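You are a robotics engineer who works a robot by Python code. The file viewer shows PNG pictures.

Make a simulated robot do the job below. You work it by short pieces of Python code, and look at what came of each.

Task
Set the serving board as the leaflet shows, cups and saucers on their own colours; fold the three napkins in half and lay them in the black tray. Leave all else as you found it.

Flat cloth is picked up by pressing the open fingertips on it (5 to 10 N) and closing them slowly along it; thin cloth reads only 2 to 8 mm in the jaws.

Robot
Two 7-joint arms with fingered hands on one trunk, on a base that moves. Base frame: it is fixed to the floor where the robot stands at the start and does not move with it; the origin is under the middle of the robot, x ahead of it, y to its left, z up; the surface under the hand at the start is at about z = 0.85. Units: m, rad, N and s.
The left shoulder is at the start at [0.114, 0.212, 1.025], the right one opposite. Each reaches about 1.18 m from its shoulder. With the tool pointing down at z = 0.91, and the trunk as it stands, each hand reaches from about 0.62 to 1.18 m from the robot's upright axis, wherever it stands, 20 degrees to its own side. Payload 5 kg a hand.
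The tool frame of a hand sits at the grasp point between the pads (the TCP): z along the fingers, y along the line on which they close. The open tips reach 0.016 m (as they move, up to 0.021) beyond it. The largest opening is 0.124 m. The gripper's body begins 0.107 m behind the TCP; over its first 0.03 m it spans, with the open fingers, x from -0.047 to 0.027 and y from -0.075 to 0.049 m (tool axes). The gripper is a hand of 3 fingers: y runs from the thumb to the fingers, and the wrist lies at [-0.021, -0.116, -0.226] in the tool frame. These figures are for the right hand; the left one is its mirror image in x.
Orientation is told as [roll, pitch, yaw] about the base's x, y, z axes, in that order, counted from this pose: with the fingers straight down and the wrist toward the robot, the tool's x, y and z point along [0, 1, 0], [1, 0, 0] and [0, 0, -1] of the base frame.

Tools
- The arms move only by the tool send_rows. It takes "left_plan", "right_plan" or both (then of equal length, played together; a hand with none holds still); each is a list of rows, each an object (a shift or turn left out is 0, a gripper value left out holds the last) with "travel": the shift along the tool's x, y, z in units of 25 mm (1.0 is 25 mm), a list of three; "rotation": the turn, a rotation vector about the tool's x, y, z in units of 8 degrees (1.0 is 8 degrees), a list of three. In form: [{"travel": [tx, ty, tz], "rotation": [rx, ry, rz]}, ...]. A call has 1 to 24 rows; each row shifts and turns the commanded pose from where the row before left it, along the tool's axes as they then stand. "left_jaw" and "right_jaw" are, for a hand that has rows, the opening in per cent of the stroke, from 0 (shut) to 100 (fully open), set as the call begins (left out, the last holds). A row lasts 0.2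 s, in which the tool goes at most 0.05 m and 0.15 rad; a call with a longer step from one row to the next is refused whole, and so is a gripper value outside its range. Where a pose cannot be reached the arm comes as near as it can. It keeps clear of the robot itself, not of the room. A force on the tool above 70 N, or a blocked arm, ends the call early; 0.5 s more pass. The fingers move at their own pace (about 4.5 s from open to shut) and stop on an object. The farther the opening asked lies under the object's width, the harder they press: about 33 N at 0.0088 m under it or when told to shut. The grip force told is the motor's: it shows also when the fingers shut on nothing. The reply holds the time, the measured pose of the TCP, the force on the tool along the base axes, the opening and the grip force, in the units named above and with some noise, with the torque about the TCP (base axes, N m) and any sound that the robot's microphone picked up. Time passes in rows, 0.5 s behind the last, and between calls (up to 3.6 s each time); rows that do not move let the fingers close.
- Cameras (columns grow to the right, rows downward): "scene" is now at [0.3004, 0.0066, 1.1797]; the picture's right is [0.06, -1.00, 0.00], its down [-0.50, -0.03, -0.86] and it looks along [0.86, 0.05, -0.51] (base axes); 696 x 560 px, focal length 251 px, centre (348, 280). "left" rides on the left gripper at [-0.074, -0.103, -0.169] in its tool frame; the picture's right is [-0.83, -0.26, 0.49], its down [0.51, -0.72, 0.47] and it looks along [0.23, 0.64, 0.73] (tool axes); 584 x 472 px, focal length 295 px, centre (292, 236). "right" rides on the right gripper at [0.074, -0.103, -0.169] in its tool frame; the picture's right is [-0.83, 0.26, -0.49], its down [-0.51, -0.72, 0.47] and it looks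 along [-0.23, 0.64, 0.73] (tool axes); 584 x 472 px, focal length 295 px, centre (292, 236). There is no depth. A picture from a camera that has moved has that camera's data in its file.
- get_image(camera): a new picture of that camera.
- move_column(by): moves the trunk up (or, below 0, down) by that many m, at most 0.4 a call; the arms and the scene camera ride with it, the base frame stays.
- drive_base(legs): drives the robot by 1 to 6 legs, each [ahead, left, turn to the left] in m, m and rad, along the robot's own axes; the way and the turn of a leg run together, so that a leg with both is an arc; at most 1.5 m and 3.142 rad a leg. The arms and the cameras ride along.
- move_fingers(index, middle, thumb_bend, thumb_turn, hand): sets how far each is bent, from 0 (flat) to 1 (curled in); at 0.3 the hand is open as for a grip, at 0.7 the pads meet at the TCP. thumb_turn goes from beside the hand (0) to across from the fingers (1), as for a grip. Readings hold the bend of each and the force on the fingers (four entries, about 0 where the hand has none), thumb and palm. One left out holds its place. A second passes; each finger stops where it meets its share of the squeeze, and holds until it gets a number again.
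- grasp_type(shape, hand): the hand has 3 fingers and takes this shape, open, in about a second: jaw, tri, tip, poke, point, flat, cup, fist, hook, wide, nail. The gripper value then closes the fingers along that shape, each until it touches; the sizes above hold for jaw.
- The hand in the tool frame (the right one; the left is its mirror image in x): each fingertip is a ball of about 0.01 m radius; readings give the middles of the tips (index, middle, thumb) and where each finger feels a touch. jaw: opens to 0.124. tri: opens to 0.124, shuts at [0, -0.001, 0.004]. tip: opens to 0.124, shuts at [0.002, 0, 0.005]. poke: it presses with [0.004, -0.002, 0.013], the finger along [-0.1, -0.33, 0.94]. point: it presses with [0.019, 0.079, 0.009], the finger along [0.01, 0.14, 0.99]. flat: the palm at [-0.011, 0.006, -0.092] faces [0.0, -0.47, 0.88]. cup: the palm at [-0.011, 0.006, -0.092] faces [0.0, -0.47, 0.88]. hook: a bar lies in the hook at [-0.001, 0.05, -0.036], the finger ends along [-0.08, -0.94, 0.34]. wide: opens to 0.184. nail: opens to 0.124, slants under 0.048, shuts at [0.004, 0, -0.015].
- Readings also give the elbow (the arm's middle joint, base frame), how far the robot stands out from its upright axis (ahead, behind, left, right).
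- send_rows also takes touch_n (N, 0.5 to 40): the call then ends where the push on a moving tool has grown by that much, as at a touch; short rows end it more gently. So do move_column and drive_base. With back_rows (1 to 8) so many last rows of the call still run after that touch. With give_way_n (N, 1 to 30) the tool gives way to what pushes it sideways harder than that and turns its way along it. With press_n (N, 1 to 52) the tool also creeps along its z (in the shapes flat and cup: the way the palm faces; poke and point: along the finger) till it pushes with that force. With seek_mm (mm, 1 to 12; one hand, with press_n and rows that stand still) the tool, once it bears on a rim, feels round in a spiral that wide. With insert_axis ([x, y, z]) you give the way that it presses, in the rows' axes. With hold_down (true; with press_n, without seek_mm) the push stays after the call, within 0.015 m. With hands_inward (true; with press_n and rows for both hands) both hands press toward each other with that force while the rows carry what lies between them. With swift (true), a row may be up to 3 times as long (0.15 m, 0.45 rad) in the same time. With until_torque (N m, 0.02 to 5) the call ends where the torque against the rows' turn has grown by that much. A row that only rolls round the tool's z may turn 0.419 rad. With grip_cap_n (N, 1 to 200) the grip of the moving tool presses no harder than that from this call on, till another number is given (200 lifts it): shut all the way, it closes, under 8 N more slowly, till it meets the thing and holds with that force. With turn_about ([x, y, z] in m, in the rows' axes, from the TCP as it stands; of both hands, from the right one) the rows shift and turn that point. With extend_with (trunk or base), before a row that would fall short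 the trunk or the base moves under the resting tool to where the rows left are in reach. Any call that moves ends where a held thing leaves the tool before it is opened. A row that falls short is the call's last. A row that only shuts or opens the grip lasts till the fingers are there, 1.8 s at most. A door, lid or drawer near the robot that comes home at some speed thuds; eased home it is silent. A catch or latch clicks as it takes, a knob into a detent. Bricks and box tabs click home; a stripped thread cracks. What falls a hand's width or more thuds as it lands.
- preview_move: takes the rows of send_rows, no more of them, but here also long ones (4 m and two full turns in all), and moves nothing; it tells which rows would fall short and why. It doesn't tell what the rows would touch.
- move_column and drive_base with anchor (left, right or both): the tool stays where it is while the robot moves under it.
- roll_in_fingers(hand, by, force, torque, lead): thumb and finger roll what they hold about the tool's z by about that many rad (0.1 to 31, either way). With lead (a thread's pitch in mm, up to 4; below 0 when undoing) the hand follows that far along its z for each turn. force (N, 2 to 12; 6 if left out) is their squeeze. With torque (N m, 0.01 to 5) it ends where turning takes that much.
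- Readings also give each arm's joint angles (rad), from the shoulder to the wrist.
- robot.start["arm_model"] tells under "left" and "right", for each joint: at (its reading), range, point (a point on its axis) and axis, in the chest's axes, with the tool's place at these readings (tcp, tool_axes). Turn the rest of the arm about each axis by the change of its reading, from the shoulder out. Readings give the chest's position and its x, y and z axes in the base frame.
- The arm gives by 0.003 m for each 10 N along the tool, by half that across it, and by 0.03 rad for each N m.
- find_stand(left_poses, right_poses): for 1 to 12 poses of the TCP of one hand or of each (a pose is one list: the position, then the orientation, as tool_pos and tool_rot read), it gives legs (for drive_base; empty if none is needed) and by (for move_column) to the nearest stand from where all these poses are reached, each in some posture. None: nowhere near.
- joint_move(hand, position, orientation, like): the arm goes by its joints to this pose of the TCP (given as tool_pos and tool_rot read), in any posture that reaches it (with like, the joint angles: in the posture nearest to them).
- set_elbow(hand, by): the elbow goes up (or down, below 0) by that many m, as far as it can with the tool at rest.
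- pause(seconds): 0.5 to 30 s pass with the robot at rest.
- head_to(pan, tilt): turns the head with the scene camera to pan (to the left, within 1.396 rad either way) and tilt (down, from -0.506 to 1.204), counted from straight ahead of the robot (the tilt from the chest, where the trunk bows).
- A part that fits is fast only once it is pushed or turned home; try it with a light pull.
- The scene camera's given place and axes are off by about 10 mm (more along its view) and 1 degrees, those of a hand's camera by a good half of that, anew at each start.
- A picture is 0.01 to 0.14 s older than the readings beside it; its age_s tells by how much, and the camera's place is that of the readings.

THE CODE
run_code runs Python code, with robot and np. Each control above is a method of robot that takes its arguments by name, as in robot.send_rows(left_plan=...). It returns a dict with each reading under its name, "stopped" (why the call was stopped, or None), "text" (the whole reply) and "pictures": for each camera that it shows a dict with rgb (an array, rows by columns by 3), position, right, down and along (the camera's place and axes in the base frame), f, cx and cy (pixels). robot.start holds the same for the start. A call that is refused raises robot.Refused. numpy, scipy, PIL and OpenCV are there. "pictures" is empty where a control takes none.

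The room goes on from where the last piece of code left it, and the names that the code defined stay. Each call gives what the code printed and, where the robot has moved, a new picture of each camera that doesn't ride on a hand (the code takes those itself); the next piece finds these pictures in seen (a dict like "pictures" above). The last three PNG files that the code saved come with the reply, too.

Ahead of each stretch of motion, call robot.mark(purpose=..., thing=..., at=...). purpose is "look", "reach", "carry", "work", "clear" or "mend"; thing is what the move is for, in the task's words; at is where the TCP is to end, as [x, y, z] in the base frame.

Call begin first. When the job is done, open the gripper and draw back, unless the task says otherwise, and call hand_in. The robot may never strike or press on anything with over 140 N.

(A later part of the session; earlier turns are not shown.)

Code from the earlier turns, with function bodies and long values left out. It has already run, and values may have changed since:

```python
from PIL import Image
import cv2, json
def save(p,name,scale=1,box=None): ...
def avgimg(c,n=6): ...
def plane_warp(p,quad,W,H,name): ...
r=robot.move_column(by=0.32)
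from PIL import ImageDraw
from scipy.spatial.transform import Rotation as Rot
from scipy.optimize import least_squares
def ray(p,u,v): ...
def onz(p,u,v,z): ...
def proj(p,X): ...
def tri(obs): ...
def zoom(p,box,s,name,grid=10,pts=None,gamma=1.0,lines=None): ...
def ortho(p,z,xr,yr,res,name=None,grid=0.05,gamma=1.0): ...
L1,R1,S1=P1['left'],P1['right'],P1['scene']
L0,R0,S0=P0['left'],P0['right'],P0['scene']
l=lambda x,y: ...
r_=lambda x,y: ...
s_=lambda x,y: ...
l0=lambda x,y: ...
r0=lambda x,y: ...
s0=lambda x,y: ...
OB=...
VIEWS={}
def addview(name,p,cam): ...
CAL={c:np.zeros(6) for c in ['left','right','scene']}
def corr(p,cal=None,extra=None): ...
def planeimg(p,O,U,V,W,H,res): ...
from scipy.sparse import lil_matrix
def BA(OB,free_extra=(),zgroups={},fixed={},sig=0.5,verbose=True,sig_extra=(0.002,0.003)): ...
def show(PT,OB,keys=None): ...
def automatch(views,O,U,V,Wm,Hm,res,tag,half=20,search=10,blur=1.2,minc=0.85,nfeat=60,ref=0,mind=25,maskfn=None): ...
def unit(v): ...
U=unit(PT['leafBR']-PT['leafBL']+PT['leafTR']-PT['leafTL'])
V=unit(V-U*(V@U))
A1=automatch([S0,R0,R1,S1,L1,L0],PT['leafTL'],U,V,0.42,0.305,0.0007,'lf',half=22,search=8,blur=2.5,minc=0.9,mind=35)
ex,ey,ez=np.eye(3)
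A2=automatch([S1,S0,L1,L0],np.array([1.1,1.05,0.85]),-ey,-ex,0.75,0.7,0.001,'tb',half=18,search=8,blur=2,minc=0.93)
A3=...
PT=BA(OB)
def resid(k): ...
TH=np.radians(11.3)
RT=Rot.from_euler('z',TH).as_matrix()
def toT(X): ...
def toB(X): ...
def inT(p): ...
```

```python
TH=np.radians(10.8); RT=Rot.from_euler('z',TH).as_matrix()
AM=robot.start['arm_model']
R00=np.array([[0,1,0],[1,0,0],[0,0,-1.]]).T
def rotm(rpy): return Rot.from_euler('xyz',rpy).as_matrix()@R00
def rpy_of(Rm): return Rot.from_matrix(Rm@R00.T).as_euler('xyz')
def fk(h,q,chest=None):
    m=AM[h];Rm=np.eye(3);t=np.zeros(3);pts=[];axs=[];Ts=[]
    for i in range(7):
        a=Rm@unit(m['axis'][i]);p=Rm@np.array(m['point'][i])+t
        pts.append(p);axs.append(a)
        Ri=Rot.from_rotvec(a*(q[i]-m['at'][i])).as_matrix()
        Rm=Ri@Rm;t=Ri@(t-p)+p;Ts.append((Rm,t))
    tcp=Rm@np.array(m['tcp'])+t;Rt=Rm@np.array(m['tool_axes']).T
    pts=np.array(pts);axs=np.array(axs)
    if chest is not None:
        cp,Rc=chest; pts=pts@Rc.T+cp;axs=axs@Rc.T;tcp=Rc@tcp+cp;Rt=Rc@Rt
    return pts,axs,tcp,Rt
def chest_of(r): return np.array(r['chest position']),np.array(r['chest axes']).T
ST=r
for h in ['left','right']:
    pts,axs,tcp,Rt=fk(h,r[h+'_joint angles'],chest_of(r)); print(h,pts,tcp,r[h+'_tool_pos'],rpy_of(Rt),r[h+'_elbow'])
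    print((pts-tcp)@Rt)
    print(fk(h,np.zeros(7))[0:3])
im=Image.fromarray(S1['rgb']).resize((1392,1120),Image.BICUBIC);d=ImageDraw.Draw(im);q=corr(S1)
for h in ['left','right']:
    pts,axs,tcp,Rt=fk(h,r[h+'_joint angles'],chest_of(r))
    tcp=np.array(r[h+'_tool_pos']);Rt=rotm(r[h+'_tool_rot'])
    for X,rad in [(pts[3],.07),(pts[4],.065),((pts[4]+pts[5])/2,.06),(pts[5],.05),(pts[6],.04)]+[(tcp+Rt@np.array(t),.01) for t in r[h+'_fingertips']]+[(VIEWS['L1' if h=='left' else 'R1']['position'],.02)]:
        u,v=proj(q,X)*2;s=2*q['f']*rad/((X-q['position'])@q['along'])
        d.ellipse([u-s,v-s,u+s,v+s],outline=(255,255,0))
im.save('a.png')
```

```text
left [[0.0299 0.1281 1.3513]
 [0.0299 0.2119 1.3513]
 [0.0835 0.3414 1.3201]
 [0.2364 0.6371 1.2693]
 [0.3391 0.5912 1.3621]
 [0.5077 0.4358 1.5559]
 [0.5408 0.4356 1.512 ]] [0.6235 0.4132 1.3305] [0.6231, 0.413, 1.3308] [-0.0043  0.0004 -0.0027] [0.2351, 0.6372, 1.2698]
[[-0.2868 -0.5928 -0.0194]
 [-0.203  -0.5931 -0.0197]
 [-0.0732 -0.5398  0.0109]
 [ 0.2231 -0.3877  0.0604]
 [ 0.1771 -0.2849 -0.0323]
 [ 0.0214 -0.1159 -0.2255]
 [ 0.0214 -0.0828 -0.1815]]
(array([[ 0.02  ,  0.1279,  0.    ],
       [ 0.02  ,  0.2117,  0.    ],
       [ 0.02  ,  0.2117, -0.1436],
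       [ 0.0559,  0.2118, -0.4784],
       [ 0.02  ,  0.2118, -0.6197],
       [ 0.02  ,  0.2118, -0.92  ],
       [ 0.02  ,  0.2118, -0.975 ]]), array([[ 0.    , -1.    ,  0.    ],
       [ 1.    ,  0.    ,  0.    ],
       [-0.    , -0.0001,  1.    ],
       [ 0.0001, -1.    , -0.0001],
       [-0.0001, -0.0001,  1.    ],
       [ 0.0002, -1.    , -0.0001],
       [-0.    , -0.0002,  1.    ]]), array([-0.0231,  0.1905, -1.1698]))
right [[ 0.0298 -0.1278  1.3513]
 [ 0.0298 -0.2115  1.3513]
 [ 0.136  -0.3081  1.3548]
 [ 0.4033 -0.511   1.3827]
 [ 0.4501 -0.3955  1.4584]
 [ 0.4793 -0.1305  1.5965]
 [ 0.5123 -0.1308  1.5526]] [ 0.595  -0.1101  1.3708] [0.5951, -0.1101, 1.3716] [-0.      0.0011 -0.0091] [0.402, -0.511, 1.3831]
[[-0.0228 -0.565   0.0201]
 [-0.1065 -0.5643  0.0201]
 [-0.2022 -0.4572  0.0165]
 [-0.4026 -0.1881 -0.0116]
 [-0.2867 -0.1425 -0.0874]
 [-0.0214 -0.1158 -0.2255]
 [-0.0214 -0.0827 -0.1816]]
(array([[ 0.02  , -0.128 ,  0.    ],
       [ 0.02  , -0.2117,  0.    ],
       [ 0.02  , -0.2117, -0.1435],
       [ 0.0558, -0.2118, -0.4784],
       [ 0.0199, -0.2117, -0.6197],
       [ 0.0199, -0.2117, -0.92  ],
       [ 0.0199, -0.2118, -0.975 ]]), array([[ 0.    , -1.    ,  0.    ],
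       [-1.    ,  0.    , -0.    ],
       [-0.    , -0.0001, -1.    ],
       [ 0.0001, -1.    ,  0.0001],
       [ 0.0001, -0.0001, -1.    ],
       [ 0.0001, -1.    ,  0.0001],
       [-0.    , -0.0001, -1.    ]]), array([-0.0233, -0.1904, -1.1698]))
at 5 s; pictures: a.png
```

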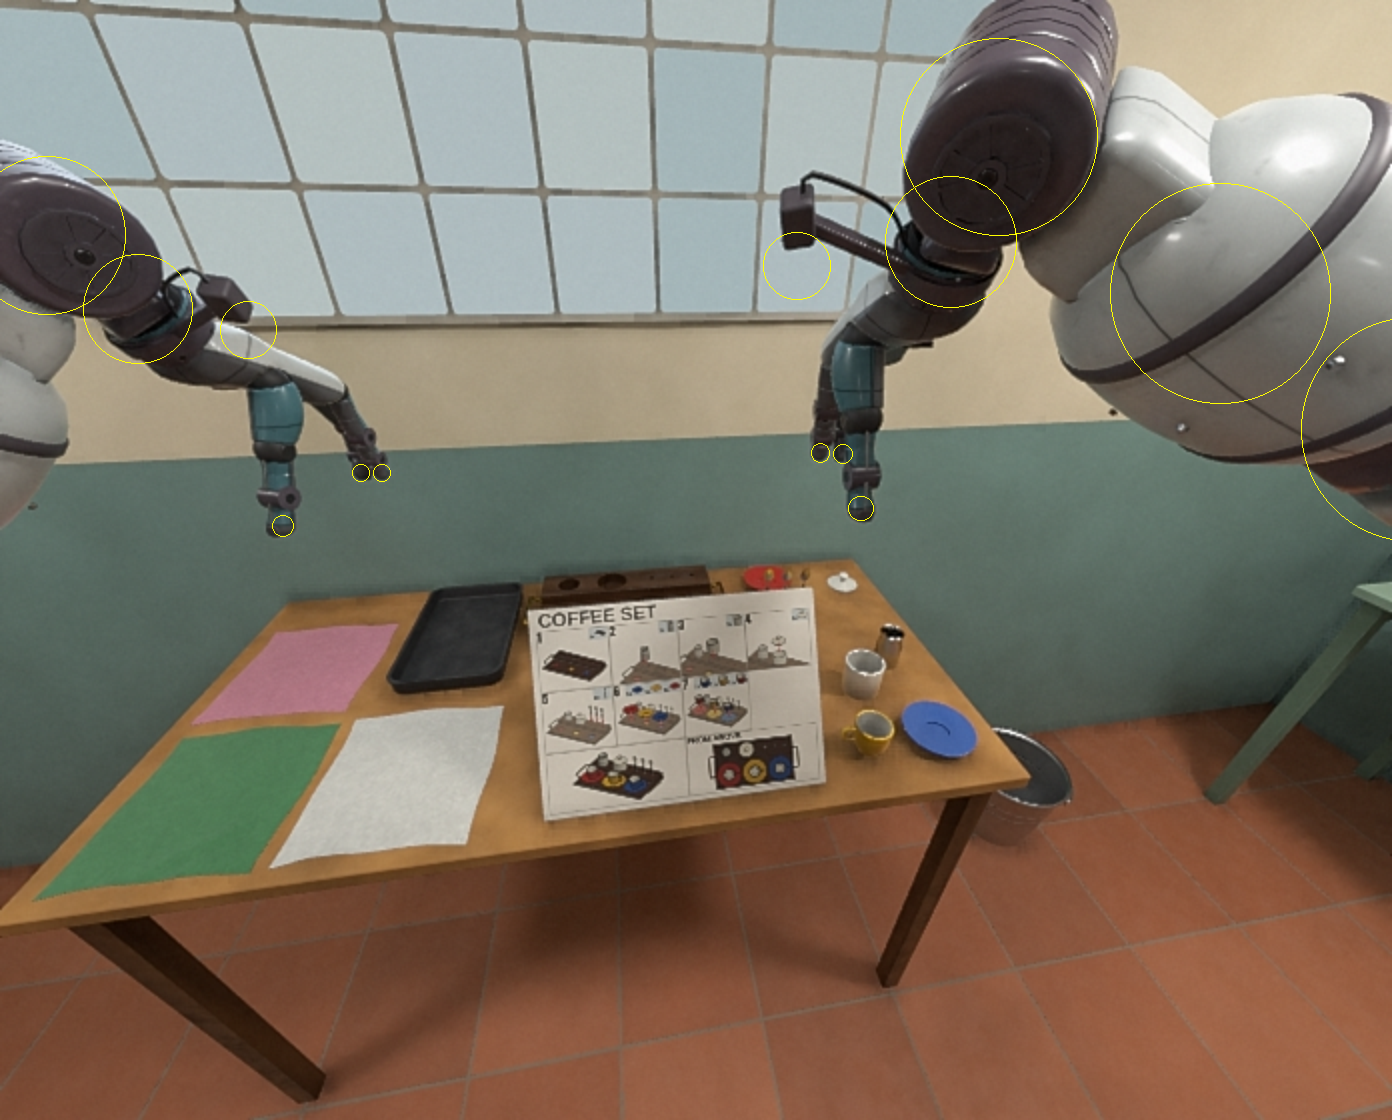

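```python
def orthoW(p,u,name=None):
    im,ok=planeimg(inT(p),np.array([u,0.9,1.9]),-ey,-ez,900,550,0.002); im[~ok]=0; return im
rows=[]
for p in [S0,S1,L0,L1,R0,R1]:
    im=orthoW(p,1.24).astype(float)
    g=im[...,0]
    # dado line: bright above, dark below
    zs=[]
    for c in range(20,900,20):
        col=cv2.GaussianBlur(g[:,c-3:c+4],(0,0),1.5).mean(1); dcol=col[:-2]-col[2:]
        i=np.argmax(dcol[330:420])+330
        if dcol[i]>8 and im[i+15,c,1]>im[i+15,c,0]+5 and im[i-15,c,0]>im[i-15,c,2]+20:
            off=0.5*(dcol[i-1]-dcol[i+1])/(dcol[i-1]-2*dcol[i]+dcol[i+1])
            zs.append((0.9-c*0.002,1.9-(i+1+off+.5)*0.002))
    zs=np.array(zs); rows.append((p,zs))
    if len(zs): print(p['name'],inT(p)['position'],len(zs),zs[:,0].min(),zs[:,0].max(),np.polyfit(zs[:,0],zs[:,1],1),np.median(zs[:,1]))
def fw(x):
    res=[]
    for p,zs in rows:
        o=inT(p)['position']
        for v,z in zs:
            d=np.array([1.24,v,z])-o; t=(x[0]+x[2]*v-o[0])/d[0]; res.append(o[2]+t*d[2]-x[1])
    return np.array(res)
s=least_squares(fw,[1.24,1.15,0],loss='soft_l1',f_scale=0.001);print(s.x,np.std(s.fun))
zoom(R1,(230,270,340,400),9,'r.png',10,gamma=0.8)
zoom(S1,(410,280,500,390),10,'s.png',10,gamma=0.8)
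zoom(L1,(480,10,584,125),10,'l.png',10,gamma=0.8)
```

```text
S0 [ 0.2721 -0.0404  1.1879] 32 -0.5399999999999999 0.7 [0.003  1.2011] 1.2013998490569793
S1 [ 0.1449 -0.0161  1.542 ] 34 -0.86 0.86 [0.0037 1.2029] 1.202842753351201
code11:17: RankWarning: Polyfit may be poorly conditioned
  if len(zs): print(p['name'],inT(p)['position'],len(zs),zs[:,0].min(),zs[:,0].max(),np.polyfit(zs[:,0],zs[:,1],1),np.median(zs[:,1]))
L0 [0.5677 0.2369 1.1909] 1 0.38 0.38 [1.5821 0.6012] 1.2024012213832527
L1 [0.5694 0.2367 1.5091] 10 -0.05999999999999994 0.30000000000000004 [0.0019 1.2052] 1.2053938095527188
R0 [ 0.4832 -0.1297  1.2133] 5 -0.7400000000000001 -0.58 [0.0049 1.2016] 1.1983008311590932
R1 [ 0.4848 -0.1299  1.5311] 14 -0.58 -0.05999999999999994 [0.0059 1.2044] 1.202625452003418
[1.247  1.201  0.0118] 0.0010662817947879018
at 5 s; pictures: r.png, s.png, l.png
```

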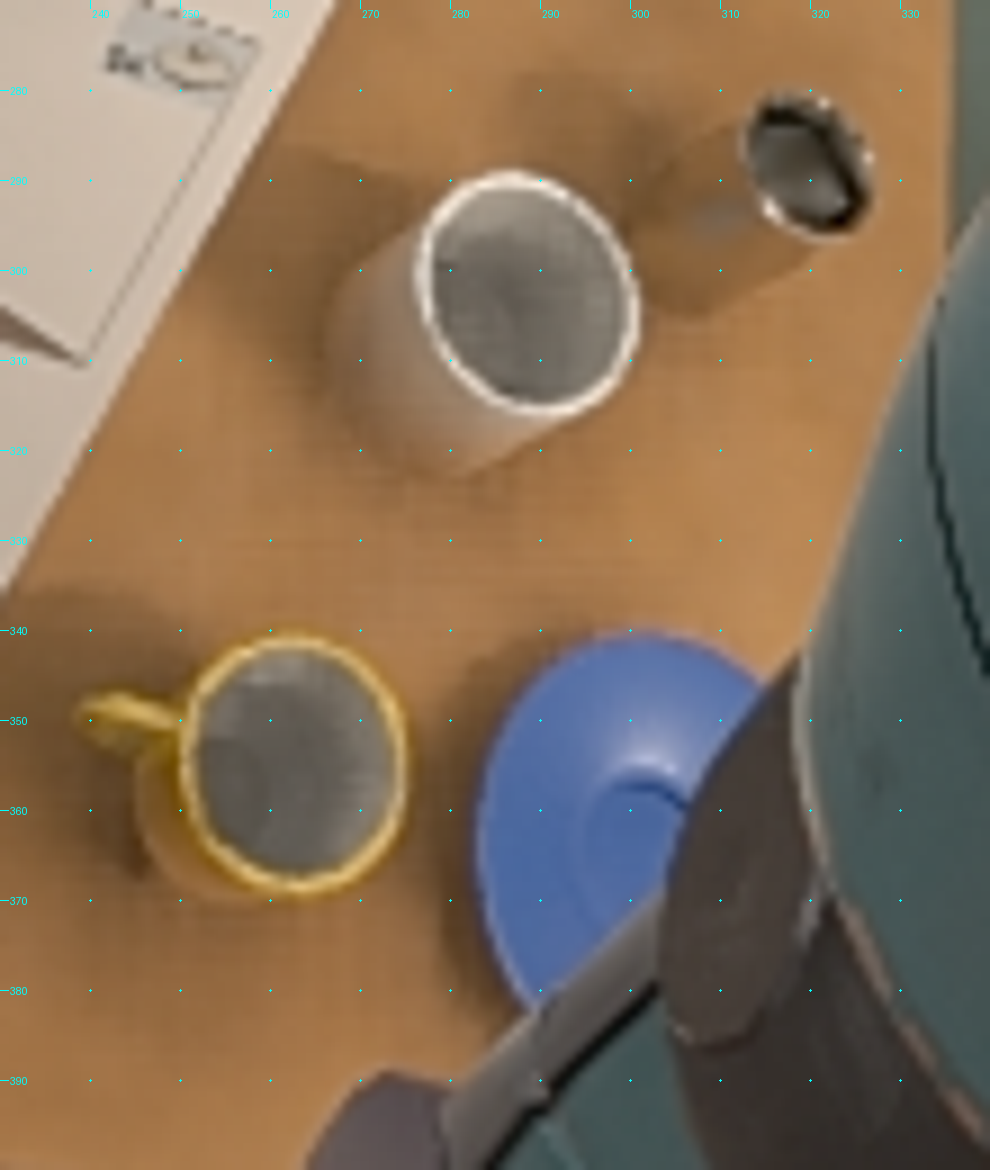

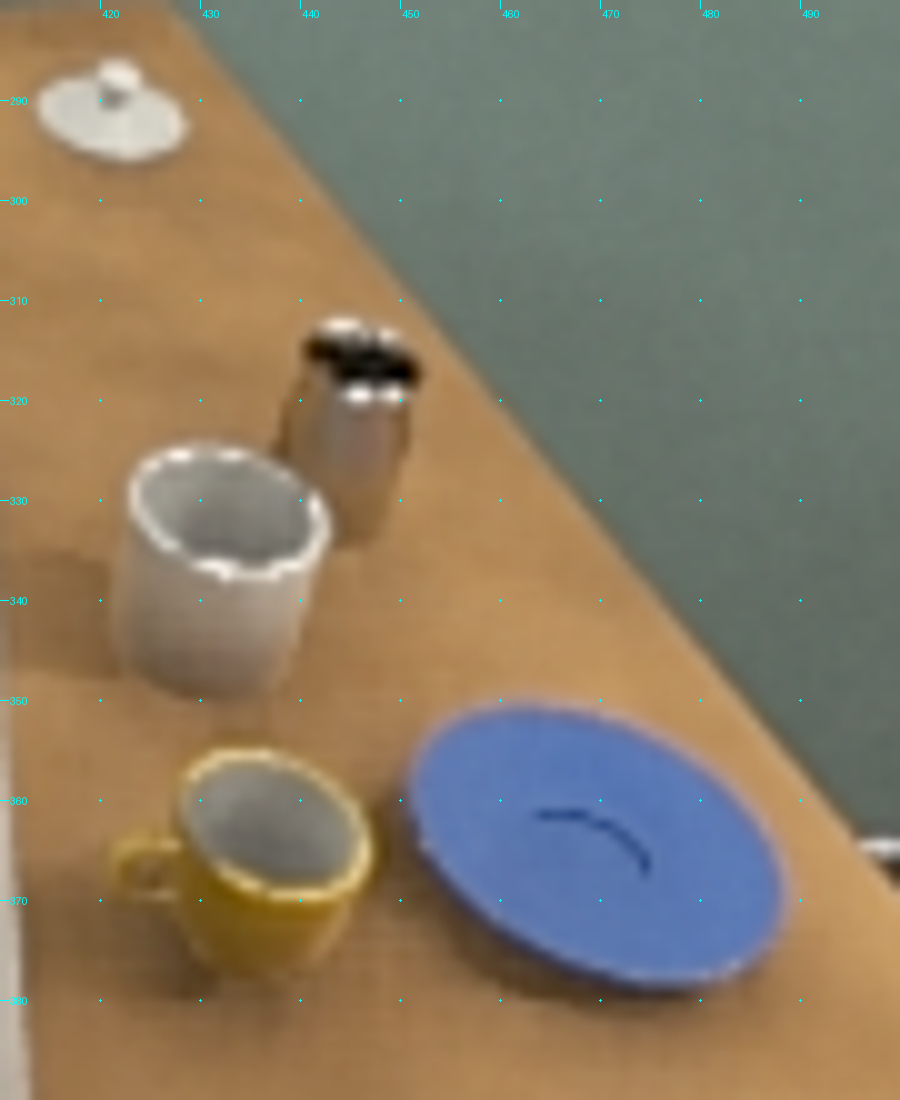

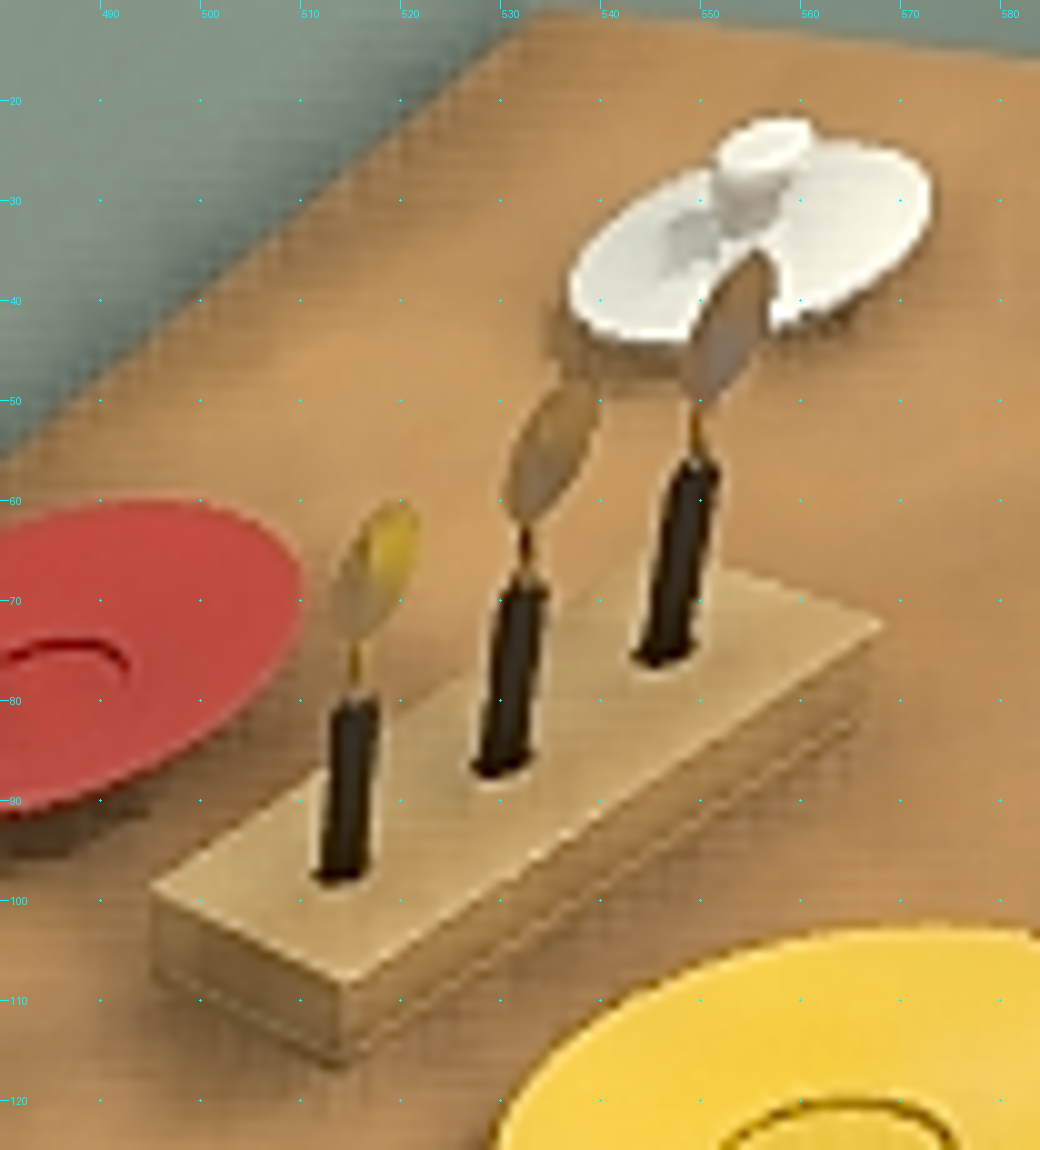

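```python
def Rz(a): return Rot.from_euler('z',a).as_matrix()
def RTool(yaw,pitch=0,roll=0):
    # table frame; degrees; pitch>0 leans the hand's top forward (wrist rises), <0 fingers point ahead
    return Rz(np.radians(yaw))@Rot.from_euler('xy',[roll,pitch],degrees=True).as_matrix()@R00
def chest_at(u0,v0,hd,z):
    f=(z-1.037)/(1.356-1.037); x=0.098+f*(0.0104-0.098); pit=np.radians(39.2+f*(13.5-39.2))
    Rh=Rz(np.radians(hd)); return np.array([u0,v0,0])+Rh@np.array([x,0,z]),Rh@Rot.from_euler('y',pit).as_matrix()
def rodr(a,t):
    K=np.array([[0,-a[2],a[1]],[a[2],0,-a[0]],[-a[1],a[0],0]]);return np.eye(3)+np.sin(t)*K+(1-np.cos(t))*K@K
_M={h:(np.array([unit(a) for a in AM[h]['axis']]),np.array(AM[h]['point']),np.array(AM[h]['at']),np.array(AM[h]['tcp']),Rot.from_matrix(np.array(AM[h]['tool_axes']).T).as_matrix(),np.array(AM[h]['range'])) for h in AM if h in('left','right')}
def fk(h,q,chest=None):
    A,Pp,at,tc,Rt,_=_M[h]
    Rm,t=(np.eye(3),np.zeros(3)) if chest is None else (chest[1],chest[0])
    pts=np.zeros((7,3));axs=np.zeros((7,3))
    for i in range(7):
        a=Rm@A[i];p=Rm@Pp[i]+t;pts[i]=p;axs[i]=a
        Ri=rodr(a/np.linalg.norm(a),q[i]-at[i]);Rm=Ri@Rm;t=Ri@(t-p)+p
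    return pts,axs,Rm@tc+t,Rm@Rt
def ik(h,X,Rt,chest,q0,ez_=None,it=60):
    q=np.array(q0,float);rg=_M[h][5]
    for _ in range(it):
        pts,axs,tcp,Rc=fk(h,q,chest)
        e=np.r_[X-tcp,0.3*Rot.from_matrix(Rt@Rc.T).as_rotvec()]
        J=np.r_[np.cross(axs,tcp-pts).T,0.3*axs.T]
        if ez_ is not None:
            je=np.zeros(7);je[:3]=np.cross(axs[:3],pts[3]-pts[:3])[:,2]
            J=np.r_[J,0.1*je[None]];e=np.r_[e,0.1*(ez_-pts[3,2])]
        if np.linalg.norm(e)<1e-5:break
        dq=J.T@np.linalg.solve(J@J.T+1e-5*np.eye(len(e)),e); dq*=min(1,0.3/abs(dq).max())
        q=np.clip(q+dq,rg[:,0],rg[:,1])
    return q,np.linalg.norm(e[:6])
LFa=np.array([0.597,0,0.852]);LFb=np.array([0.748,0,1.119]);LFv=(-0.297,0.129)
def d_leaf(X):
    X=np.atleast_2d(X);d=LFb-LFa;t=np.clip(((X-LFa)@d)/(d@d),0,1);C=LFa+t[:,None]*d;C[:,1]=np.clip(X[:,1],*LFv)
    return np.linalg.norm(X-C,axis=1)
def spheres(h,q,chest):
    pts,axs,tcp,Rt=fk(h,q,chest);m=1 if h=='right' else -1;S=[]
    for t in np.linspace(0.3,1,5): S.append((*(pts[1]+(pts[3]-pts[1])*t),.09))
    for t,rad in [(0,.1),(.2,.1),(.4,.09),(.6,.07),(.8,.06)]: S.append((*(pts[4]+(pts[5]-pts[4])*t),rad))
    for t in(-.04,0,.04): S.append((*(pts[5]+axs[5]*t),.05))
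    for p,rad in [((-.021,-.083,-.182),.045),((-.015,-.045,-.14),.045),((-.01,-.01,-.11),.042),((.074,-.11,-.185),.028),((.03,-.09,-.18),.02),((-.003,.04,-.08),.03),((0,-.05,-.07),.022)]:
        S.append((*(tcp+Rt@(np.array(p)*[m,1,1])),rad))
    return np.array(S)
def clear(h,q,chest):
    S=spheres(h,q,chest)
    return (d_leaf(S[:,:3])-S[:,3]).min(),(1.243-S[:,0]-S[:,3]).min(),(S[:,2]-S[:,3]-0.852).min()
KEY={'jug':(0.83,-0.509,0.915,0),'jugP':(1.164,0.119,0.93,45),'bowl':(0.775,-0.431,0.90,45),'bowlP':(1.163,0.019,0.915,50),'lid':(1.107,-0.54,0.885,30),
'spoon':(1.025,-0.32,0.91,0),'spP':(1.164,-0.077,0.925,0),'rs':(1.143,-0.359,0.865,70),'ys':(0.89,-0.3,0.865,70),'bs':(0.655,-0.52,0.865,0),'rsP':(1.051,0.113,0.878,45),'ysP':(1.051,-0.015,0.878,45),
'bc':(0.92,-0.016,0.89,45),'rc':(0.894,-0.161,0.89,45),'yc':(0.645,-0.387,0.89,135),'yc2':(0.645,-0.387,0.89,-10),'ycP':(1.051,-0.015,0.91,-45),'ycP2':(1.051,-0.015,0.91,150)}
q0=np.array(ST['right_joint angles'])
for stance in [(0.2,0.0,0,1.356),(0.22,-0.1,0,1.356),(0.22,-0.2,15,1.356)]:
    ch=chest_at(*stance);print(stance)
    for k,(u,v,z,yw) in KEY.items():
        out=''
        for e_ in (1.2,1.3,1.4):
            q=q0
            for f in (0.33,.66,1): q,err=ik('right',np.array([u,v,z]),RTool(yw*f),ch,q,e_,30)
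            out+=' | ez%.2f err%.3f cl %.3f %.3f'%(fk('right',q,ch)[0][3,2],err,*clear('right',q,ch)[:2])
            if e_==1.3: qq=q
        print('  %-6s'%k,out,np.round(qq,1))
```

```text
(0.2, 0.0, 0, 1.356)
  jug     | ez1.20 err0.000 cl 0.111 0.343 | ez1.30 err0.000 cl 0.111 0.343 | ez1.40 err0.092 cl 0.101 0.305 [ 1.3  1.4 -1.4  1.8  0.9 -0.7  0.7]
  jugP    | ez1.21 err0.001 cl -0.024 0.019 | ez1.29 err0.029 cl 0.071 0.021 | ez1.37 err0.227 cl 0.135 0.070 [ 1.7 -0.2 -2.6  0.3  2.9 -0.6 -0.7]
  bowl    | ez1.20 err0.000 cl 0.125 0.408 | ez1.30 err0.000 cl 0.125 0.408 | ez1.40 err0.110 cl 0.105 0.363 [ 1.3  1.4 -1.5  1.8  1.7 -0.6 -0.6]
  bowlP   | ez1.20 err0.000 cl -0.009 0.022 | ez1.30 err0.012 cl 0.075 0.022 | ez1.37 err0.240 cl 0.143 0.049 [ 1.8  0.  -2.4  0.5  2.9 -0.6 -0.9]
  lid     | ez1.20 err0.000 cl 0.131 0.070 | ez1.27 err0.145 cl 0.147 0.095 | ez1.37 err0.296 cl 0.175 0.012 [ 1.7  0.5 -2.6  0.3  2.9 -0.9 -1.3]
  spoon   | ez1.20 err0.000 cl 0.060 0.148 | ez1.30 err0.000 cl 0.075 0.148 | ez1.40 err0.000 cl 0.085 0.148 [ 1.7  0.9 -1.8  1.5  0.9 -0.7  1. ]
  spP     | ez1.20 err0.000 cl -0.020 0.009 | ez1.30 err0.000 cl 0.056 0.009 | ez1.40 err0.054 cl 0.127 0.009 [ 1.7  0.3 -1.9  1.   1.2 -0.8  1. ]
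  rs      | ez1.17 err0.043 cl -0.014 0.094 | ez1.20 err0.157 cl 0.011 0.089 | ez1.30 err0.193 cl 0.095 0.051 [ 1.5  0.2 -2.6  0.   2.9 -1.3 -1.8]
  ys      | ez1.20 err0.000 cl 0.075 0.305 | ez1.30 err0.000 cl 0.075 0.305 | ez1.40 err0.014 cl 0.079 0.306 [ 1.7  1.  -2.   1.5  2.2 -0.7 -1.1]
  bs      | ez1.21 err0.110 cl 0.206 0.488 | ez1.30 err0.000 cl 0.178 0.518 | ez1.40 err0.000 cl 0.178 0.518 [ 2.2  1.8 -2.5  2.1  0.7 -0.6  0.8]
  rsP     | ez1.20 err0.000 cl -0.037 0.132 | ez1.30 err0.000 cl 0.037 0.132 | ez1.40 err0.062 cl 0.091 0.141 [ 1.7  0.2 -2.1  1.1  1.6 -0.5  0.2]
  ysP     | ez1.20 err0.000 cl -0.046 0.132 | ez1.30 err0.000 cl 0.027 0.132 | ez1.40 err0.016 cl 0.086 0.131 [ 1.7  0.4 -2.   1.2  1.7 -0.5  0. ]
  bc      | ez1.20 err0.000 cl -0.060 0.263 | ez1.30 err0.000 cl -0.013 0.263 | ez1.40 err0.000 cl 0.024 0.263 [ 1.7  0.6 -1.9  1.7  1.1 -0.6  0.6]
  rc      | ez1.20 err0.000 cl -0.019 0.289 | ez1.30 err0.000 cl -0.009 0.289 | ez1.40 err0.000 cl -0.004 0.289 [ 1.7  0.9 -1.9  1.8  1.2 -0.5  0.3]
  yc      | ez1.20 err0.000 cl 0.041 0.437 | ez1.30 err0.000 cl 0.041 0.441 | ez1.40 err0.000 cl 0.041 0.446 [ 1.5  1.3 -1.8  1.8  2.  -1.3 -2. ]
  yc2     | ez1.20 err0.000 cl 0.064 0.529 | ez1.30 err0.000 cl 0.064 0.529 | ez1.33 err0.070 cl 0.071 0.529 [ 0.2  1.5 -0.6  2.4  0.3 -1.   1.4]
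  ycP     | ez1.20 err0.000 cl -0.035 0.136 | ez1.30 err0.000 cl 0.037 0.136 | ez1.40 err0.000 cl 0.086 0.136 [ 1.7  0.2 -1.9  1.2  1.  -1.4  2. ]
  ycP2    | ez1.19 err0.039 cl -0.028 0.077 | ez1.21 err0.065 cl 0.011 0.089 | ez1.32 err0.109 cl 0.100 0.078 [ 1.6 -0.2 -2.6  0.   2.9 -1.8 -2.5]
(0.22, -0.1, 0, 1.356)
  jug     | ez1.20 err0.000 cl 0.111 0.343 | ez1.30 err0.000 cl 0.111 0.343 | ez1.40 err0.014 cl 0.108 0.337 [ 1.4  1.4 -1.6  2.   0.7 -0.8  1. ]
  jugP    | ez1.24 err0.015 cl -0.004 0.026 | ez1.26 err0.059 cl 0.051 0.031 | ez1.35 err0.214 cl 0.122 0.081 [ 1.7 -0.3 -2.6  0.2  2.9 -0.7 -0.6]
  bowl    | ez1.20 err0.000 cl 0.125 0.408 | ez1.30 err0.000 cl 0.125 0.408 | ez1.40 err0.034 cl 0.118 0.392 [ 1.5  1.3 -1.7  2.   1.4 -0.5 -0.1]
  bowlP   | ez1.20 err0.000 cl 0.003 0.022 | ez1.30 err0.003 cl 0.083 0.022 | ez1.37 err0.236 cl 0.141 0.068 [ 1.8 -0.1 -2.5  0.5  2.9 -0.6 -0.8]
  lid     | ez1.20 err0.000 cl 0.244 0.070 | ez1.30 err0.000 cl 0.257 0.070 | ez1.39 err0.186 cl 0.236 0.040 [ 1.7  0.8 -2.1  0.9  2.4 -0.6 -0.8]
  spoon   | ez1.20 err0.000 cl 0.084 0.148 | ez1.30 err0.000 cl 0.085 0.148 | ez1.40 err0.000 cl 0.086 0.148 [ 1.7  0.8 -1.9  1.6  0.8 -0.8  1.2]
  spP     | ez1.20 err0.000 cl -0.002 0.009 | ez1.30 err0.000 cl 0.068 0.009 | ez1.40 err0.046 cl 0.131 0.013 [ 1.7  0.2 -1.9  1.   1.1 -0.8  1.1]
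  rs      | ez1.21 err0.003 cl 0.054 0.055 | ez1.25 err0.154 cl 0.083 0.058 | ez1.35 err0.308 cl 0.146 0.022 [ 1.6  0.2 -2.6  0.3  2.9 -1.1 -1.6]
  ys      | ez1.20 err0.000 cl 0.075 0.301 | ez1.30 err0.000 cl 0.075 0.304 | ez1.40 err0.000 cl 0.075 0.305 [ 1.7  0.9 -2.   1.6  2.  -0.5 -0.8]
  bs      | ez1.20 err0.000 cl 0.178 0.518 | ez1.31 err0.118 cl 0.182 0.466 | ez1.40 err0.000 cl 0.178 0.518 [ 2.3  1.7 -2.6  2.3  0.4 -0.7  1.2]
  rsP     | ez1.20 err0.000 cl -0.022 0.132 | ez1.30 err0.000 cl 0.048 0.132 | ez1.40 err0.102 cl 0.092 0.159 [ 1.7  0.  -2.1  1.   1.6 -0.5  0.3]
  ysP     | ez1.20 err0.000 cl -0.017 0.132 | ez1.30 err0.000 cl 0.042 0.132 | ez1.40 err0.001 cl 0.092 0.132 [ 1.7  0.3 -2.   1.2  1.5 -0.5  0.3]
  bc      | ez1.20 err0.000 cl -0.045 0.263 | ez1.30 err0.000 cl -0.001 0.263 | ez1.40 err0.000 cl 0.028 0.263 [ 1.7  0.4 -2.   1.6  1.  -0.6  0.8]
  rc      | ez1.20 err0.000 cl -0.008 0.289 | ez1.30 err0.000 cl -0.004 0.289 | ez1.40 err0.000 cl 0.001 0.289 [ 1.7  0.7 -2.   1.8  1.  -0.6  0.6]
  yc      | ez1.20 err0.000 cl 0.041 0.431 | ez1.30 err0.000 cl 0.041 0.434 | ez1.40 err0.000 cl 0.041 0.440 [ 1.6  1.2 -1.9  2.   2.  -1.2 -1.8]
  yc2     | ez1.20 err0.000 cl 0.064 0.529 | ez1.30 err0.000 cl 0.064 0.529 | ez1.40 err0.135 cl 0.028 0.473 [ 1.6  1.3 -2.1  2.5  0.2 -1.2  1.7]
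  ycP     | ez1.20 err0.000 cl -0.022 0.136 | ez1.30 err0.000 cl 0.047 0.136 | ez1.40 err0.000 cl 0.089 0.136 [ 1.7  0.  -2.   1.1  1.1 -1.4  2. ]
  ycP2    | ez1.18 err0.040 cl -0.022 0.075 | ez1.26 err0.064 cl 0.059 0.075 | ez1.29 err0.174 cl 0.085 0.089 [ 1.7 -0.3 -2.6  0.2  2.9 -1.7 -2.4]
(0.22, -0.2, 15, 1.356)
  jug     | ez1.20 err0.000 cl 0.111 0.343 | ez1.30 err0.000 cl 0.111 0.343 | ez1.33 err0.001 cl 0.112 0.343 [ 0.1  1.5 -0.3  2.2  0.5 -0.9  1.3]
  jugP    | ez1.20 err0.000 cl -0.005 0.019 | ez1.30 err0.057 cl 0.088 0.031 | ez1.38 err0.222 cl 0.141 0.112 [ 1.8 -0.1 -2.6  0.4  2.9 -0.6 -0.4]
  bowl    | ez1.20 err0.000 cl 0.125 0.408 | ez1.30 err0.000 cl 0.125 0.408 | ez1.34 err0.145 cl 0.083 0.416 [ 0.2  1.5 -0.5  2.2  1.  -0.6  0.4]
  bowlP   | ez1.20 err0.000 cl 0.007 0.022 | ez1.30 err0.000 cl 0.097 0.022 | ez1.39 err0.165 cl 0.157 0.066 [ 1.7  0.2 -2.1  0.7  2.1 -0.5 -0.3]
  lid     | ez1.20 err0.000 cl 0.301 0.070 | ez1.30 err0.000 cl 0.301 0.070 | ez1.40 err0.075 cl 0.290 0.047 [ 1.6  1.1 -1.9  1.3  1.8 -0.5 -0.2]
  spoon   | ez1.20 err0.000 cl 0.085 0.148 | ez1.30 err0.000 cl 0.085 0.148 | ez1.40 err0.000 cl 0.088 0.148 [ 1.7  1.  -1.8  1.8  0.7 -1.   1.4]
  spP     | ez1.20 err0.000 cl 0.040 0.009 | ez1.30 err0.000 cl 0.096 0.009 | ez1.40 err0.000 cl 0.145 0.009 [ 1.7  0.4 -1.9  1.1  1.  -0.9  1.3]
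  rs      | ez1.20 err0.000 cl 0.205 0.052 | ez1.30 err0.000 cl 0.220 0.052 | ez1.39 err0.231 cl 0.214 0.028 [ 1.7  0.7 -2.2  0.9  2.7 -0.7 -1.4]
  ys      | ez1.20 err0.000 cl 0.075 0.292 | ez1.30 err0.000 cl 0.075 0.291 | ez1.40 err0.000 cl 0.075 0.298 [ 1.6  1.1 -1.9  1.8  1.6 -0.5 -0.4]
  bs      | ez1.21 err0.120 cl 0.193 0.470 | ez1.30 err0.019 cl 0.176 0.507 | ez1.40 err0.000 cl 0.178 0.518 [ 2.   1.8 -2.6  2.5  0.1 -0.9  1.5]
  rsP     | ez1.20 err0.000 cl 0.008 0.132 | ez1.30 err0.000 cl 0.069 0.132 | ez1.40 err0.104 cl 0.103 0.162 [ 1.7  0.2 -2.1  1.   1.4 -0.5  0.6]
  ysP     | ez1.20 err0.000 cl 0.031 0.132 | ez1.30 err0.000 cl 0.069 0.132 | ez1.40 err0.000 cl 0.109 0.132 [ 1.7  0.4 -2.   1.3  1.2 -0.5  0.6]
  bc      | ez1.20 err0.000 cl -0.014 0.263 | ez1.30 err0.000 cl 0.020 0.263 | ez1.40 err0.000 cl 0.030 0.263 [ 1.7  0.6 -2.   1.7  0.8 -0.7  1. ]
  rc      | ez1.20 err0.000 cl -0.003 0.289 | ez1.30 err0.000 cl -0.000 0.289 | ez1.40 err0.000 cl 0.007 0.289 [ 1.7  0.9 -2.   1.9  0.8 -0.7  0.9]
  yc      | ez1.20 err0.000 cl 0.041 0.426 | ez1.30 err0.000 cl 0.041 0.428 | ez1.40 err0.000 cl 0.041 0.432 [ 1.5  1.3 -1.8  2.2  1.9 -1.  -1.5]
  yc2     | ez1.20 err0.044 cl 0.077 0.509 | ez1.30 err0.046 cl 0.075 0.503 | ez1.41 err0.187 cl 0.010 0.422 [ 1.6  1.3 -2.3  2.5  0.2 -1.5  2.1]
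  ycP     | ez1.20 err0.000 cl 0.002 0.136 | ez1.30 err0.000 cl 0.066 0.136 | ez1.40 err0.000 cl 0.101 0.136 [ 1.7  0.2 -2.   1.1  1.1 -1.5  2.1]
  ycP2    | ez1.26 err0.027 cl 0.043 0.045 | ez1.26 err0.073 cl 0.056 0.050 | ez1.29 err0.129 cl 0.079 0.056 [ 1.7 -0.1 -2.6  0.2  2.9 -1.6 -2.3]
at 5 s; pictures: none, as the robot has not moved
```

```python
def swivel_scan(h,X,Rt,ch,q0):
    q=np.array(q0,float);_,_,t0,R0_=fk(h,q,ch);rv=Rot.from_matrix(Rt@R0_.T).as_rotvec()
    for f in np.linspace(0.1,1,10): q,err=ik(h,t0+(X-t0)*f,Rot.from_rotvec(rv*f).as_matrix()@R0_,ch,q,None,15)
    return q,err
KEY={'jug':(0.83,-0.509,0.915,30,0),'jugP':(1.164,0.119,0.93,45,0),'bowl':(0.775,-0.431,0.90,45,0),'bowlP':(1.163,0.019,0.915,45,0),'lid':(1.107,-0.54,0.885,30,0),
'spoon':(1.025,-0.32,0.91,10,0),'spP':(1.164,-0.077,0.925,10,0),'rs':(1.143,-0.359,0.865,70,0),'ys':(0.89,-0.3,0.865,70,0),'bs':(0.655,-0.52,0.865,20,0),'rsP':(1.051,0.113,0.878,45,0),'ysP':(1.051,-0.015,0.878,45,0),
'bc':(0.92,-0.016,0.89,50,15),'rc':(0.894,-0.161,0.89,50,15),'yc':(0.645,-0.387,0.89,135,0),'yc2':(0.645,-0.387,0.89,-10,0),'ycP':(1.051,-0.015,0.91,-45,0),'ycP2':(1.051,-0.015,0.91,150,0)}
for stance in [(0.22,-0.2,15,1.356),(0.22,-0.3,25,1.356),(0.22,-0.4,35,1.356),(0.25,-0.3,40,1.356),(0.22,-0.3,25,1.385)]:
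    ch=chest_at(*stance);print(stance,'shoulder',fk('right',q0,ch)[0][1])
    for k,(u,v,z,yw,ro) in KEY.items():
        q,err=swivel_scan('right',np.array([u,v,z]),RTool(yw,0,ro),ch,q0)
        print('  %-6s'%k,fk('right',q,ch)[0][3].round(2),'err%.3f cl %.3f %.3f'%(err,*clear('right',q,ch)[:2]),np.round(q,1))
```

```text
0.8  1.2 -0.8 -0. ]
  lid    [ 0.61 -0.74  1.22] err0.000 cl 0.301 0.070 [ 1.2  1.1 -1.1  1.3  1.5 -0.7 -0.2]
  spoon  [ 0.64 -0.7   1.2 ] err0.000 cl 0.095 0.148 [ 1.2  1.  -1.3  1.7  0.7 -1.   1. ]
  spP    [ 0.75 -0.44  1.19] err0.000 cl 0.041 0.009 [ 1.4  0.4 -1.3  1.1  0.7 -1.   0.9]
  rs     [ 0.7  -0.59  1.17] err0.000 cl 0.195 0.052 [ 1.3  0.7 -1.1  0.9  1.7 -1.  -1.1]
  ys     [ 0.6  -0.75  1.2 ] err0.000 cl 0.075 0.292 [ 1.1  1.1 -1.2  1.8  1.4 -0.7 -0.4]
  bs     [ 0.39 -0.87  1.39] err0.000 cl 0.186 0.519 [ 0.9  1.8 -1.6  2.4  0.  -0.6  1.5]
  rsP    [ 0.74 -0.35  1.16] err0.000 cl -0.020 0.132 [ 1.4  0.2 -1.4  1.   0.9 -0.9  0.4]
  ysP    [ 0.74 -0.47  1.16] err0.000 cl 0.014 0.132 [ 1.3  0.5 -1.3  1.3  1.  -0.9  0.3]
  bc     [ 0.7  -0.55  1.13] err0.000 cl 0.001 0.249 [ 1.2  0.6 -1.3  1.6  1.1 -0.8  0.4]
  rc     [ 0.65 -0.67  1.16] err0.000 cl 0.037 0.275 [ 1.1  0.9 -1.2  1.8  1.2 -0.8  0.3]
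  yc     [ 0.52 -0.81  1.25] err0.000 cl 0.041 0.426 [ 0.9  1.3 -1.2  2.2  1.8 -1.2 -1.5]
  yc2    [ 0.51 -0.81  1.24] err0.045 cl 0.077 0.507 [ 0.9  1.3 -1.5  2.5  0.1 -1.5  1.9]
  ycP    [ 0.75 -0.34  1.18] err0.000 cl -0.014 0.136 [ 1.4  0.2 -1.4  1.1  0.6 -1.7  1.9]
  ycP2   [ 0.75 -0.27  1.23] err0.027 cl 0.019 0.043 [ 1.5  0.  -1.2  0.4  1.7 -1.7 -2.1]
(0.22, -0.3, 25, 1.356) shoulder [ 0.3365 -0.4793  1.3513]
  jug    [ 0.54 -0.91  1.36] err0.000 cl 0.178 0.347 [ 1.   1.7 -1.4  2.2  0.6 -0.6  1. ]
  jugP   [ 0.71 -0.2   1.26] err0.021 cl 0.034 0.032 [ 1.6 -0.1 -1.2  0.   1.3 -0.7 -0.3]
  bowl   [ 0.57 -0.9   1.33] err0.000 cl 0.125 0.408 [ 1.   1.6 -1.3  2.3  0.6 -0.6  0.9]
  bowlP  [ 0.78 -0.38  1.2 ] err0.000 cl 0.032 0.020 [ 1.4  0.3 -1.2  0.7  1.1 -0.8  0.1]
  lid    [ 0.65 -0.83  1.25] err0.000 cl 0.301 0.070 [ 1.1  1.3 -1.2  1.5  1.3 -0.6  0.1]
  spoon  [ 0.71 -0.75  1.21] err0.000 cl 0.095 0.148 [ 1.2  1.1 -1.3  1.8  0.6 -1.1  1.2]
  spP    [ 0.79 -0.47  1.2 ] err0.000 cl 0.072 0.009 [ 1.4  0.5 -1.3  1.1  0.7 -1.1  1. ]
  rs     [ 0.74 -0.68  1.18] err0.000 cl 0.250 0.052 [ 1.2  0.9 -1.1  1.1  1.7 -0.9 -0.9]
  ys     [ 0.67 -0.79  1.22] err0.000 cl 0.075 0.286 [ 1.1  1.2 -1.3  1.9  1.2 -0.7 -0.1]
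  bs     [ 0.52 -0.92  1.37] err0.001 cl 0.186 0.519 [ 0.8  1.7 -1.6  2.5 -0.1 -0.9  1.7]
  rsP    [ 0.77 -0.36  1.17] err0.000 cl -0.004 0.132 [ 1.4  0.2 -1.3  0.9  0.9 -0.8  0.5]
  ysP    [ 0.78 -0.5   1.16] err0.000 cl 0.044 0.132 [ 1.3  0.5 -1.3  1.3  0.9 -0.9  0.5]
  bc     [ 0.76 -0.57  1.14] err0.000 cl 0.024 0.248 [ 1.2  0.6 -1.2  1.6  1.  -0.8  0.5]
  rc     [ 0.72 -0.71  1.17] err0.000 cl 0.037 0.275 [ 1.1  0.9 -1.2  1.8  1.1 -0.8  0.5]
  yc     [ 0.62 -0.86  1.25] err0.000 cl 0.041 0.421 [ 0.9  1.4 -1.2  2.2  1.8 -1.  -1.3]
  yc2    [ 0.65 -0.81  1.2 ] err0.054 cl 0.071 0.498 [ 1.   1.2 -1.6  2.5  0.2 -1.8  2.1]
  ycP    [ 0.77 -0.35  1.19] err0.000 cl -0.002 0.136 [ 1.4  0.2 -1.4  1.   0.6 -1.7  2. ]
  ycP2   [ 0.77 -0.3   1.23] err0.031 cl 0.022 0.042 [ 1.5  0.1 -1.2  0.3  1.7 -1.7 -2. ]
(0.22, -0.4, 35, 1.356) shoulder [ 0.3659 -0.5563  1.3513]
  jug    [ 0.64 -0.95  1.37] err0.000 cl 0.178 0.347 [ 1.   1.7 -1.4  2.3  0.4 -0.8  1.3]
  jugP   [ 0.75 -0.3   1.23] err0.048 cl 0.017 0.057 [ 1.5  0.1 -1.3  0.3  1.1 -0.8  0.1]
  bowl   [ 0.67 -0.93  1.32] err0.000 cl 0.125 0.408 [ 1.   1.5 -1.4  2.4  0.4 -0.8  1.2]
  bowlP  [ 0.79 -0.39  1.21] err0.000 cl 0.049 0.020 [ 1.5  0.3 -1.2  0.6  1.1 -0.8  0.1]
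  lid    [ 0.71 -0.88  1.28] err0.000 cl 0.301 0.070 [ 1.1  1.4 -1.2  1.6  1.1 -0.6  0.5]
  spoon  [ 0.77 -0.77  1.22] err0.000 cl 0.097 0.148 [ 1.2  1.1 -1.3  1.8  0.6 -1.2  1.3]
  spP    [ 0.82 -0.49  1.2 ] err0.000 cl 0.093 0.009 [ 1.4  0.5 -1.3  1.   0.7 -1.1  1.1]
  rs     [ 0.78 -0.74  1.19] err0.000 cl 0.291 0.047 [ 1.2  1.  -1.1  1.2  1.7 -0.8 -0.7]
  ys     [ 0.75 -0.82  1.22] err0.000 cl 0.075 0.283 [ 1.1  1.2 -1.3  1.9  1.1 -0.7  0.2]
  bs     [ 0.65 -0.94  1.33] err0.054 cl 0.210 0.489 [ 0.8  1.6 -1.6  2.5 -0.1 -1.2  1.9]
  rsP    [ 0.77 -0.36  1.18] err0.000 cl 0.005 0.132 [ 1.4  0.2 -1.3  0.8  0.9 -0.8  0.5]
  ysP    [ 0.81 -0.51  1.17] err0.000 cl 0.062 0.132 [ 1.3  0.5 -1.3  1.2  0.8 -0.9  0.6]
  bc     [ 0.8  -0.58  1.14] err0.000 cl 0.042 0.248 [ 1.2  0.7 -1.2  1.5  1.  -0.8  0.7]
  rc     [ 0.78 -0.73  1.17] err0.000 cl 0.037 0.274 [ 1.1  1.  -1.2  1.8  1.  -0.8  0.7]
  yc     [ 0.71 -0.87  1.25] err0.000 cl 0.041 0.401 [ 0.9  1.3 -1.2  2.3  1.7 -0.9 -1.1]
  yc2    [ 0.75 -0.77  1.16] err0.030 cl 0.060 0.401 [ 1.   1.  -1.6  2.5  0.3 -2.   2.3]
  ycP    [ 0.77 -0.35  1.2 ] err0.000 cl 0.006 0.136 [ 1.5  0.2 -1.3  0.8  0.6 -1.7  2. ]
  ycP2   [ 0.78 -0.34  1.23] err0.044 cl 0.034 0.049 [ 1.5  0.2 -1.1  0.3  1.7 -1.6 -1.9]
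(0.25, -0.3, 40, 1.356) shoulder [ 0.4089 -0.443   1.3513]
  jug    [ 0.6  -0.87  1.44] err0.000 cl 0.178 0.347 [ 1.2  2.  -1.8  2.4  0.2 -0.5  1.4]
  jugP   [ 0.85 -0.35  1.2 ] err0.000 cl 0.039 0.019 [ 1.4  0.5 -1.2  0.9  1.  -0.9  0.4]
  bowl   [ 0.65 -0.85  1.42] err0.000 cl 0.125 0.408 [ 1.   1.9 -1.7  2.4  0.1 -0.5  1.4]
  bowlP  [ 0.86 -0.45  1.19] err0.000 cl 0.096 0.020 [ 1.3  0.7 -1.2  1.2  1.  -0.9  0.4]
  lid    [ 0.71 -0.81  1.37] err0.000 cl 0.301 0.070 [ 1.   1.7 -1.4  1.7  1.3 -0.3  0.4]
  spoon  [ 0.77 -0.75  1.29] err0.000 cl 0.099 0.148 [ 1.1  1.4 -1.3  2.   0.6 -1.   1.4]
  spP    [ 0.86 -0.51  1.2 ] err0.000 cl 0.128 0.009 [ 1.3  0.9 -1.2  1.4  0.7 -1.2  1.2]
  rs     [ 0.79 -0.72  1.26] err0.000 cl 0.279 0.051 [ 1.   1.3 -1.1  1.4  1.9 -0.7 -0.8]
  ys     [ 0.75 -0.78  1.31] err0.000 cl 0.075 0.283 [ 1.   1.5 -1.3  2.1  1.  -0.4  0.2]
  bs     [ 0.63 -0.86  1.43] err0.045 cl 0.218 0.500 [ 1.   1.9 -2.1  2.5 -0.5 -1.   2.1]
  rsP    [ 0.85 -0.4   1.17] err0.000 cl 0.050 0.132 [ 1.3  0.6 -1.3  1.3  0.8 -0.9  0.7]
  ysP    [ 0.85 -0.53  1.18] err0.000 cl 0.087 0.132 [ 1.2  0.9 -1.3  1.5  0.8 -0.9  0.7]
  bc     [ 0.83 -0.59  1.17] err0.000 cl 0.056 0.248 [ 1.1  1.  -1.2  1.8  0.9 -0.8  0.8]
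  rc     [ 0.79 -0.71  1.24] err0.000 cl 0.037 0.274 [ 1.   1.3 -1.2  2.   0.9 -0.6  0.8]
  yc     [ 0.71 -0.81  1.37] err0.000 cl 0.041 0.400 [ 0.8  1.7 -1.4  2.4  1.8 -0.7 -1.3]
  yc2    [ 0.76 -0.75  1.25] err0.129 cl 0.025 0.394 [ 0.8  1.4 -1.7  2.5  0.  -1.8  2.3]
  ycP    [ 0.85 -0.38  1.18] err0.000 cl 0.041 0.136 [ 1.4  0.6 -1.3  1.3  0.7 -1.9  2.1]
  ycP2   [ 0.85 -0.37  1.19] err0.000 cl 0.044 0.008 [ 1.4  0.6 -1.1  0.8  1.8 -1.6 -1.8]
(0.22, -0.3, 25, 1.385) shoulder [ 0.3295 -0.4825  1.3811]
  jug    [ 0.55 -0.91  1.37] err0.000 cl 0.178 0.347 [ 0.9  1.6 -1.4  2.2  0.5 -0.6  1.1]
  jugP   [ 0.74 -0.27  1.24] err0.037 cl 0.028 0.057 [ 1.4  0.  -1.3  0.4  1.2 -0.7  0. ]
  bowl   [ 0.57 -0.89  1.34] err0.000 cl 0.125 0.408 [ 0.9  1.5 -1.4  2.3  0.5 -0.6  0.9]
  bowlP  [ 0.77 -0.36  1.22] err0.000 cl 0.033 0.020 [ 1.4  0.2 -1.2  0.6  1.2 -0.8 -0. ]
  lid    [ 0.66 -0.82  1.27] err0.000 cl 0.301 0.070 [ 1.1  1.2 -1.2  1.4  1.3 -0.6  0.1]
  spoon  [ 0.71 -0.74  1.23] err0.000 cl 0.096 0.148 [ 1.2  1.  -1.3  1.7  0.6 -1.1  1.2]
  spP    [ 0.78 -0.46  1.22] err0.000 cl 0.068 0.009 [ 1.4  0.4 -1.3  1.   0.7 -1.   1. ]
  rs     [ 0.74 -0.66  1.2 ] err0.000 cl 0.243 0.052 [ 1.2  0.8 -1.1  1.   1.8 -0.9 -0.9]
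  ys     [ 0.67 -0.78  1.24] err0.000 cl 0.075 0.286 [ 1.1  1.1 -1.3  1.8  1.2 -0.6 -0.1]
  bs     [ 0.53 -0.92  1.38] err0.000 cl 0.186 0.519 [ 0.8  1.6 -1.6  2.5 -0.2 -0.9  1.8]
  rsP    [ 0.75 -0.35  1.19] err0.000 cl 0.001 0.132 [ 1.3  0.2 -1.3  0.8  0.9 -0.8  0.4]
  ysP    [ 0.77 -0.49  1.19] err0.000 cl 0.039 0.132 [ 1.3  0.5 -1.3  1.2  0.9 -0.8  0.5]
  bc     [ 0.75 -0.57  1.16] err0.000 cl 0.020 0.249 [ 1.2  0.6 -1.3  1.5  1.  -0.8  0.5]
  rc     [ 0.71 -0.7   1.19] err0.000 cl 0.037 0.275 [ 1.1  0.9 -1.3  1.8  1.1 -0.7  0.5]
  yc     [ 0.62 -0.85  1.27] err0.000 cl 0.041 0.422 [ 0.9  1.3 -1.3  2.2  1.7 -1.  -1.3]
  yc2    [ 0.64 -0.8   1.21] err0.014 cl 0.064 0.508 [ 0.9  1.2 -1.6  2.5  0.1 -1.7  2.1]
  ycP    [ 0.75 -0.34  1.21] err0.000 cl 0.007 0.136 [ 1.4  0.2 -1.4  0.9  0.6 -1.7  2. ]
  ycP2   [ 0.76 -0.31  1.25] err0.046 cl 0.039 0.055 [ 1.5  0.1 -1.2  0.3  1.7 -1.7 -2. ]
at 5 s; pictures: none, as the robot has not moved
```

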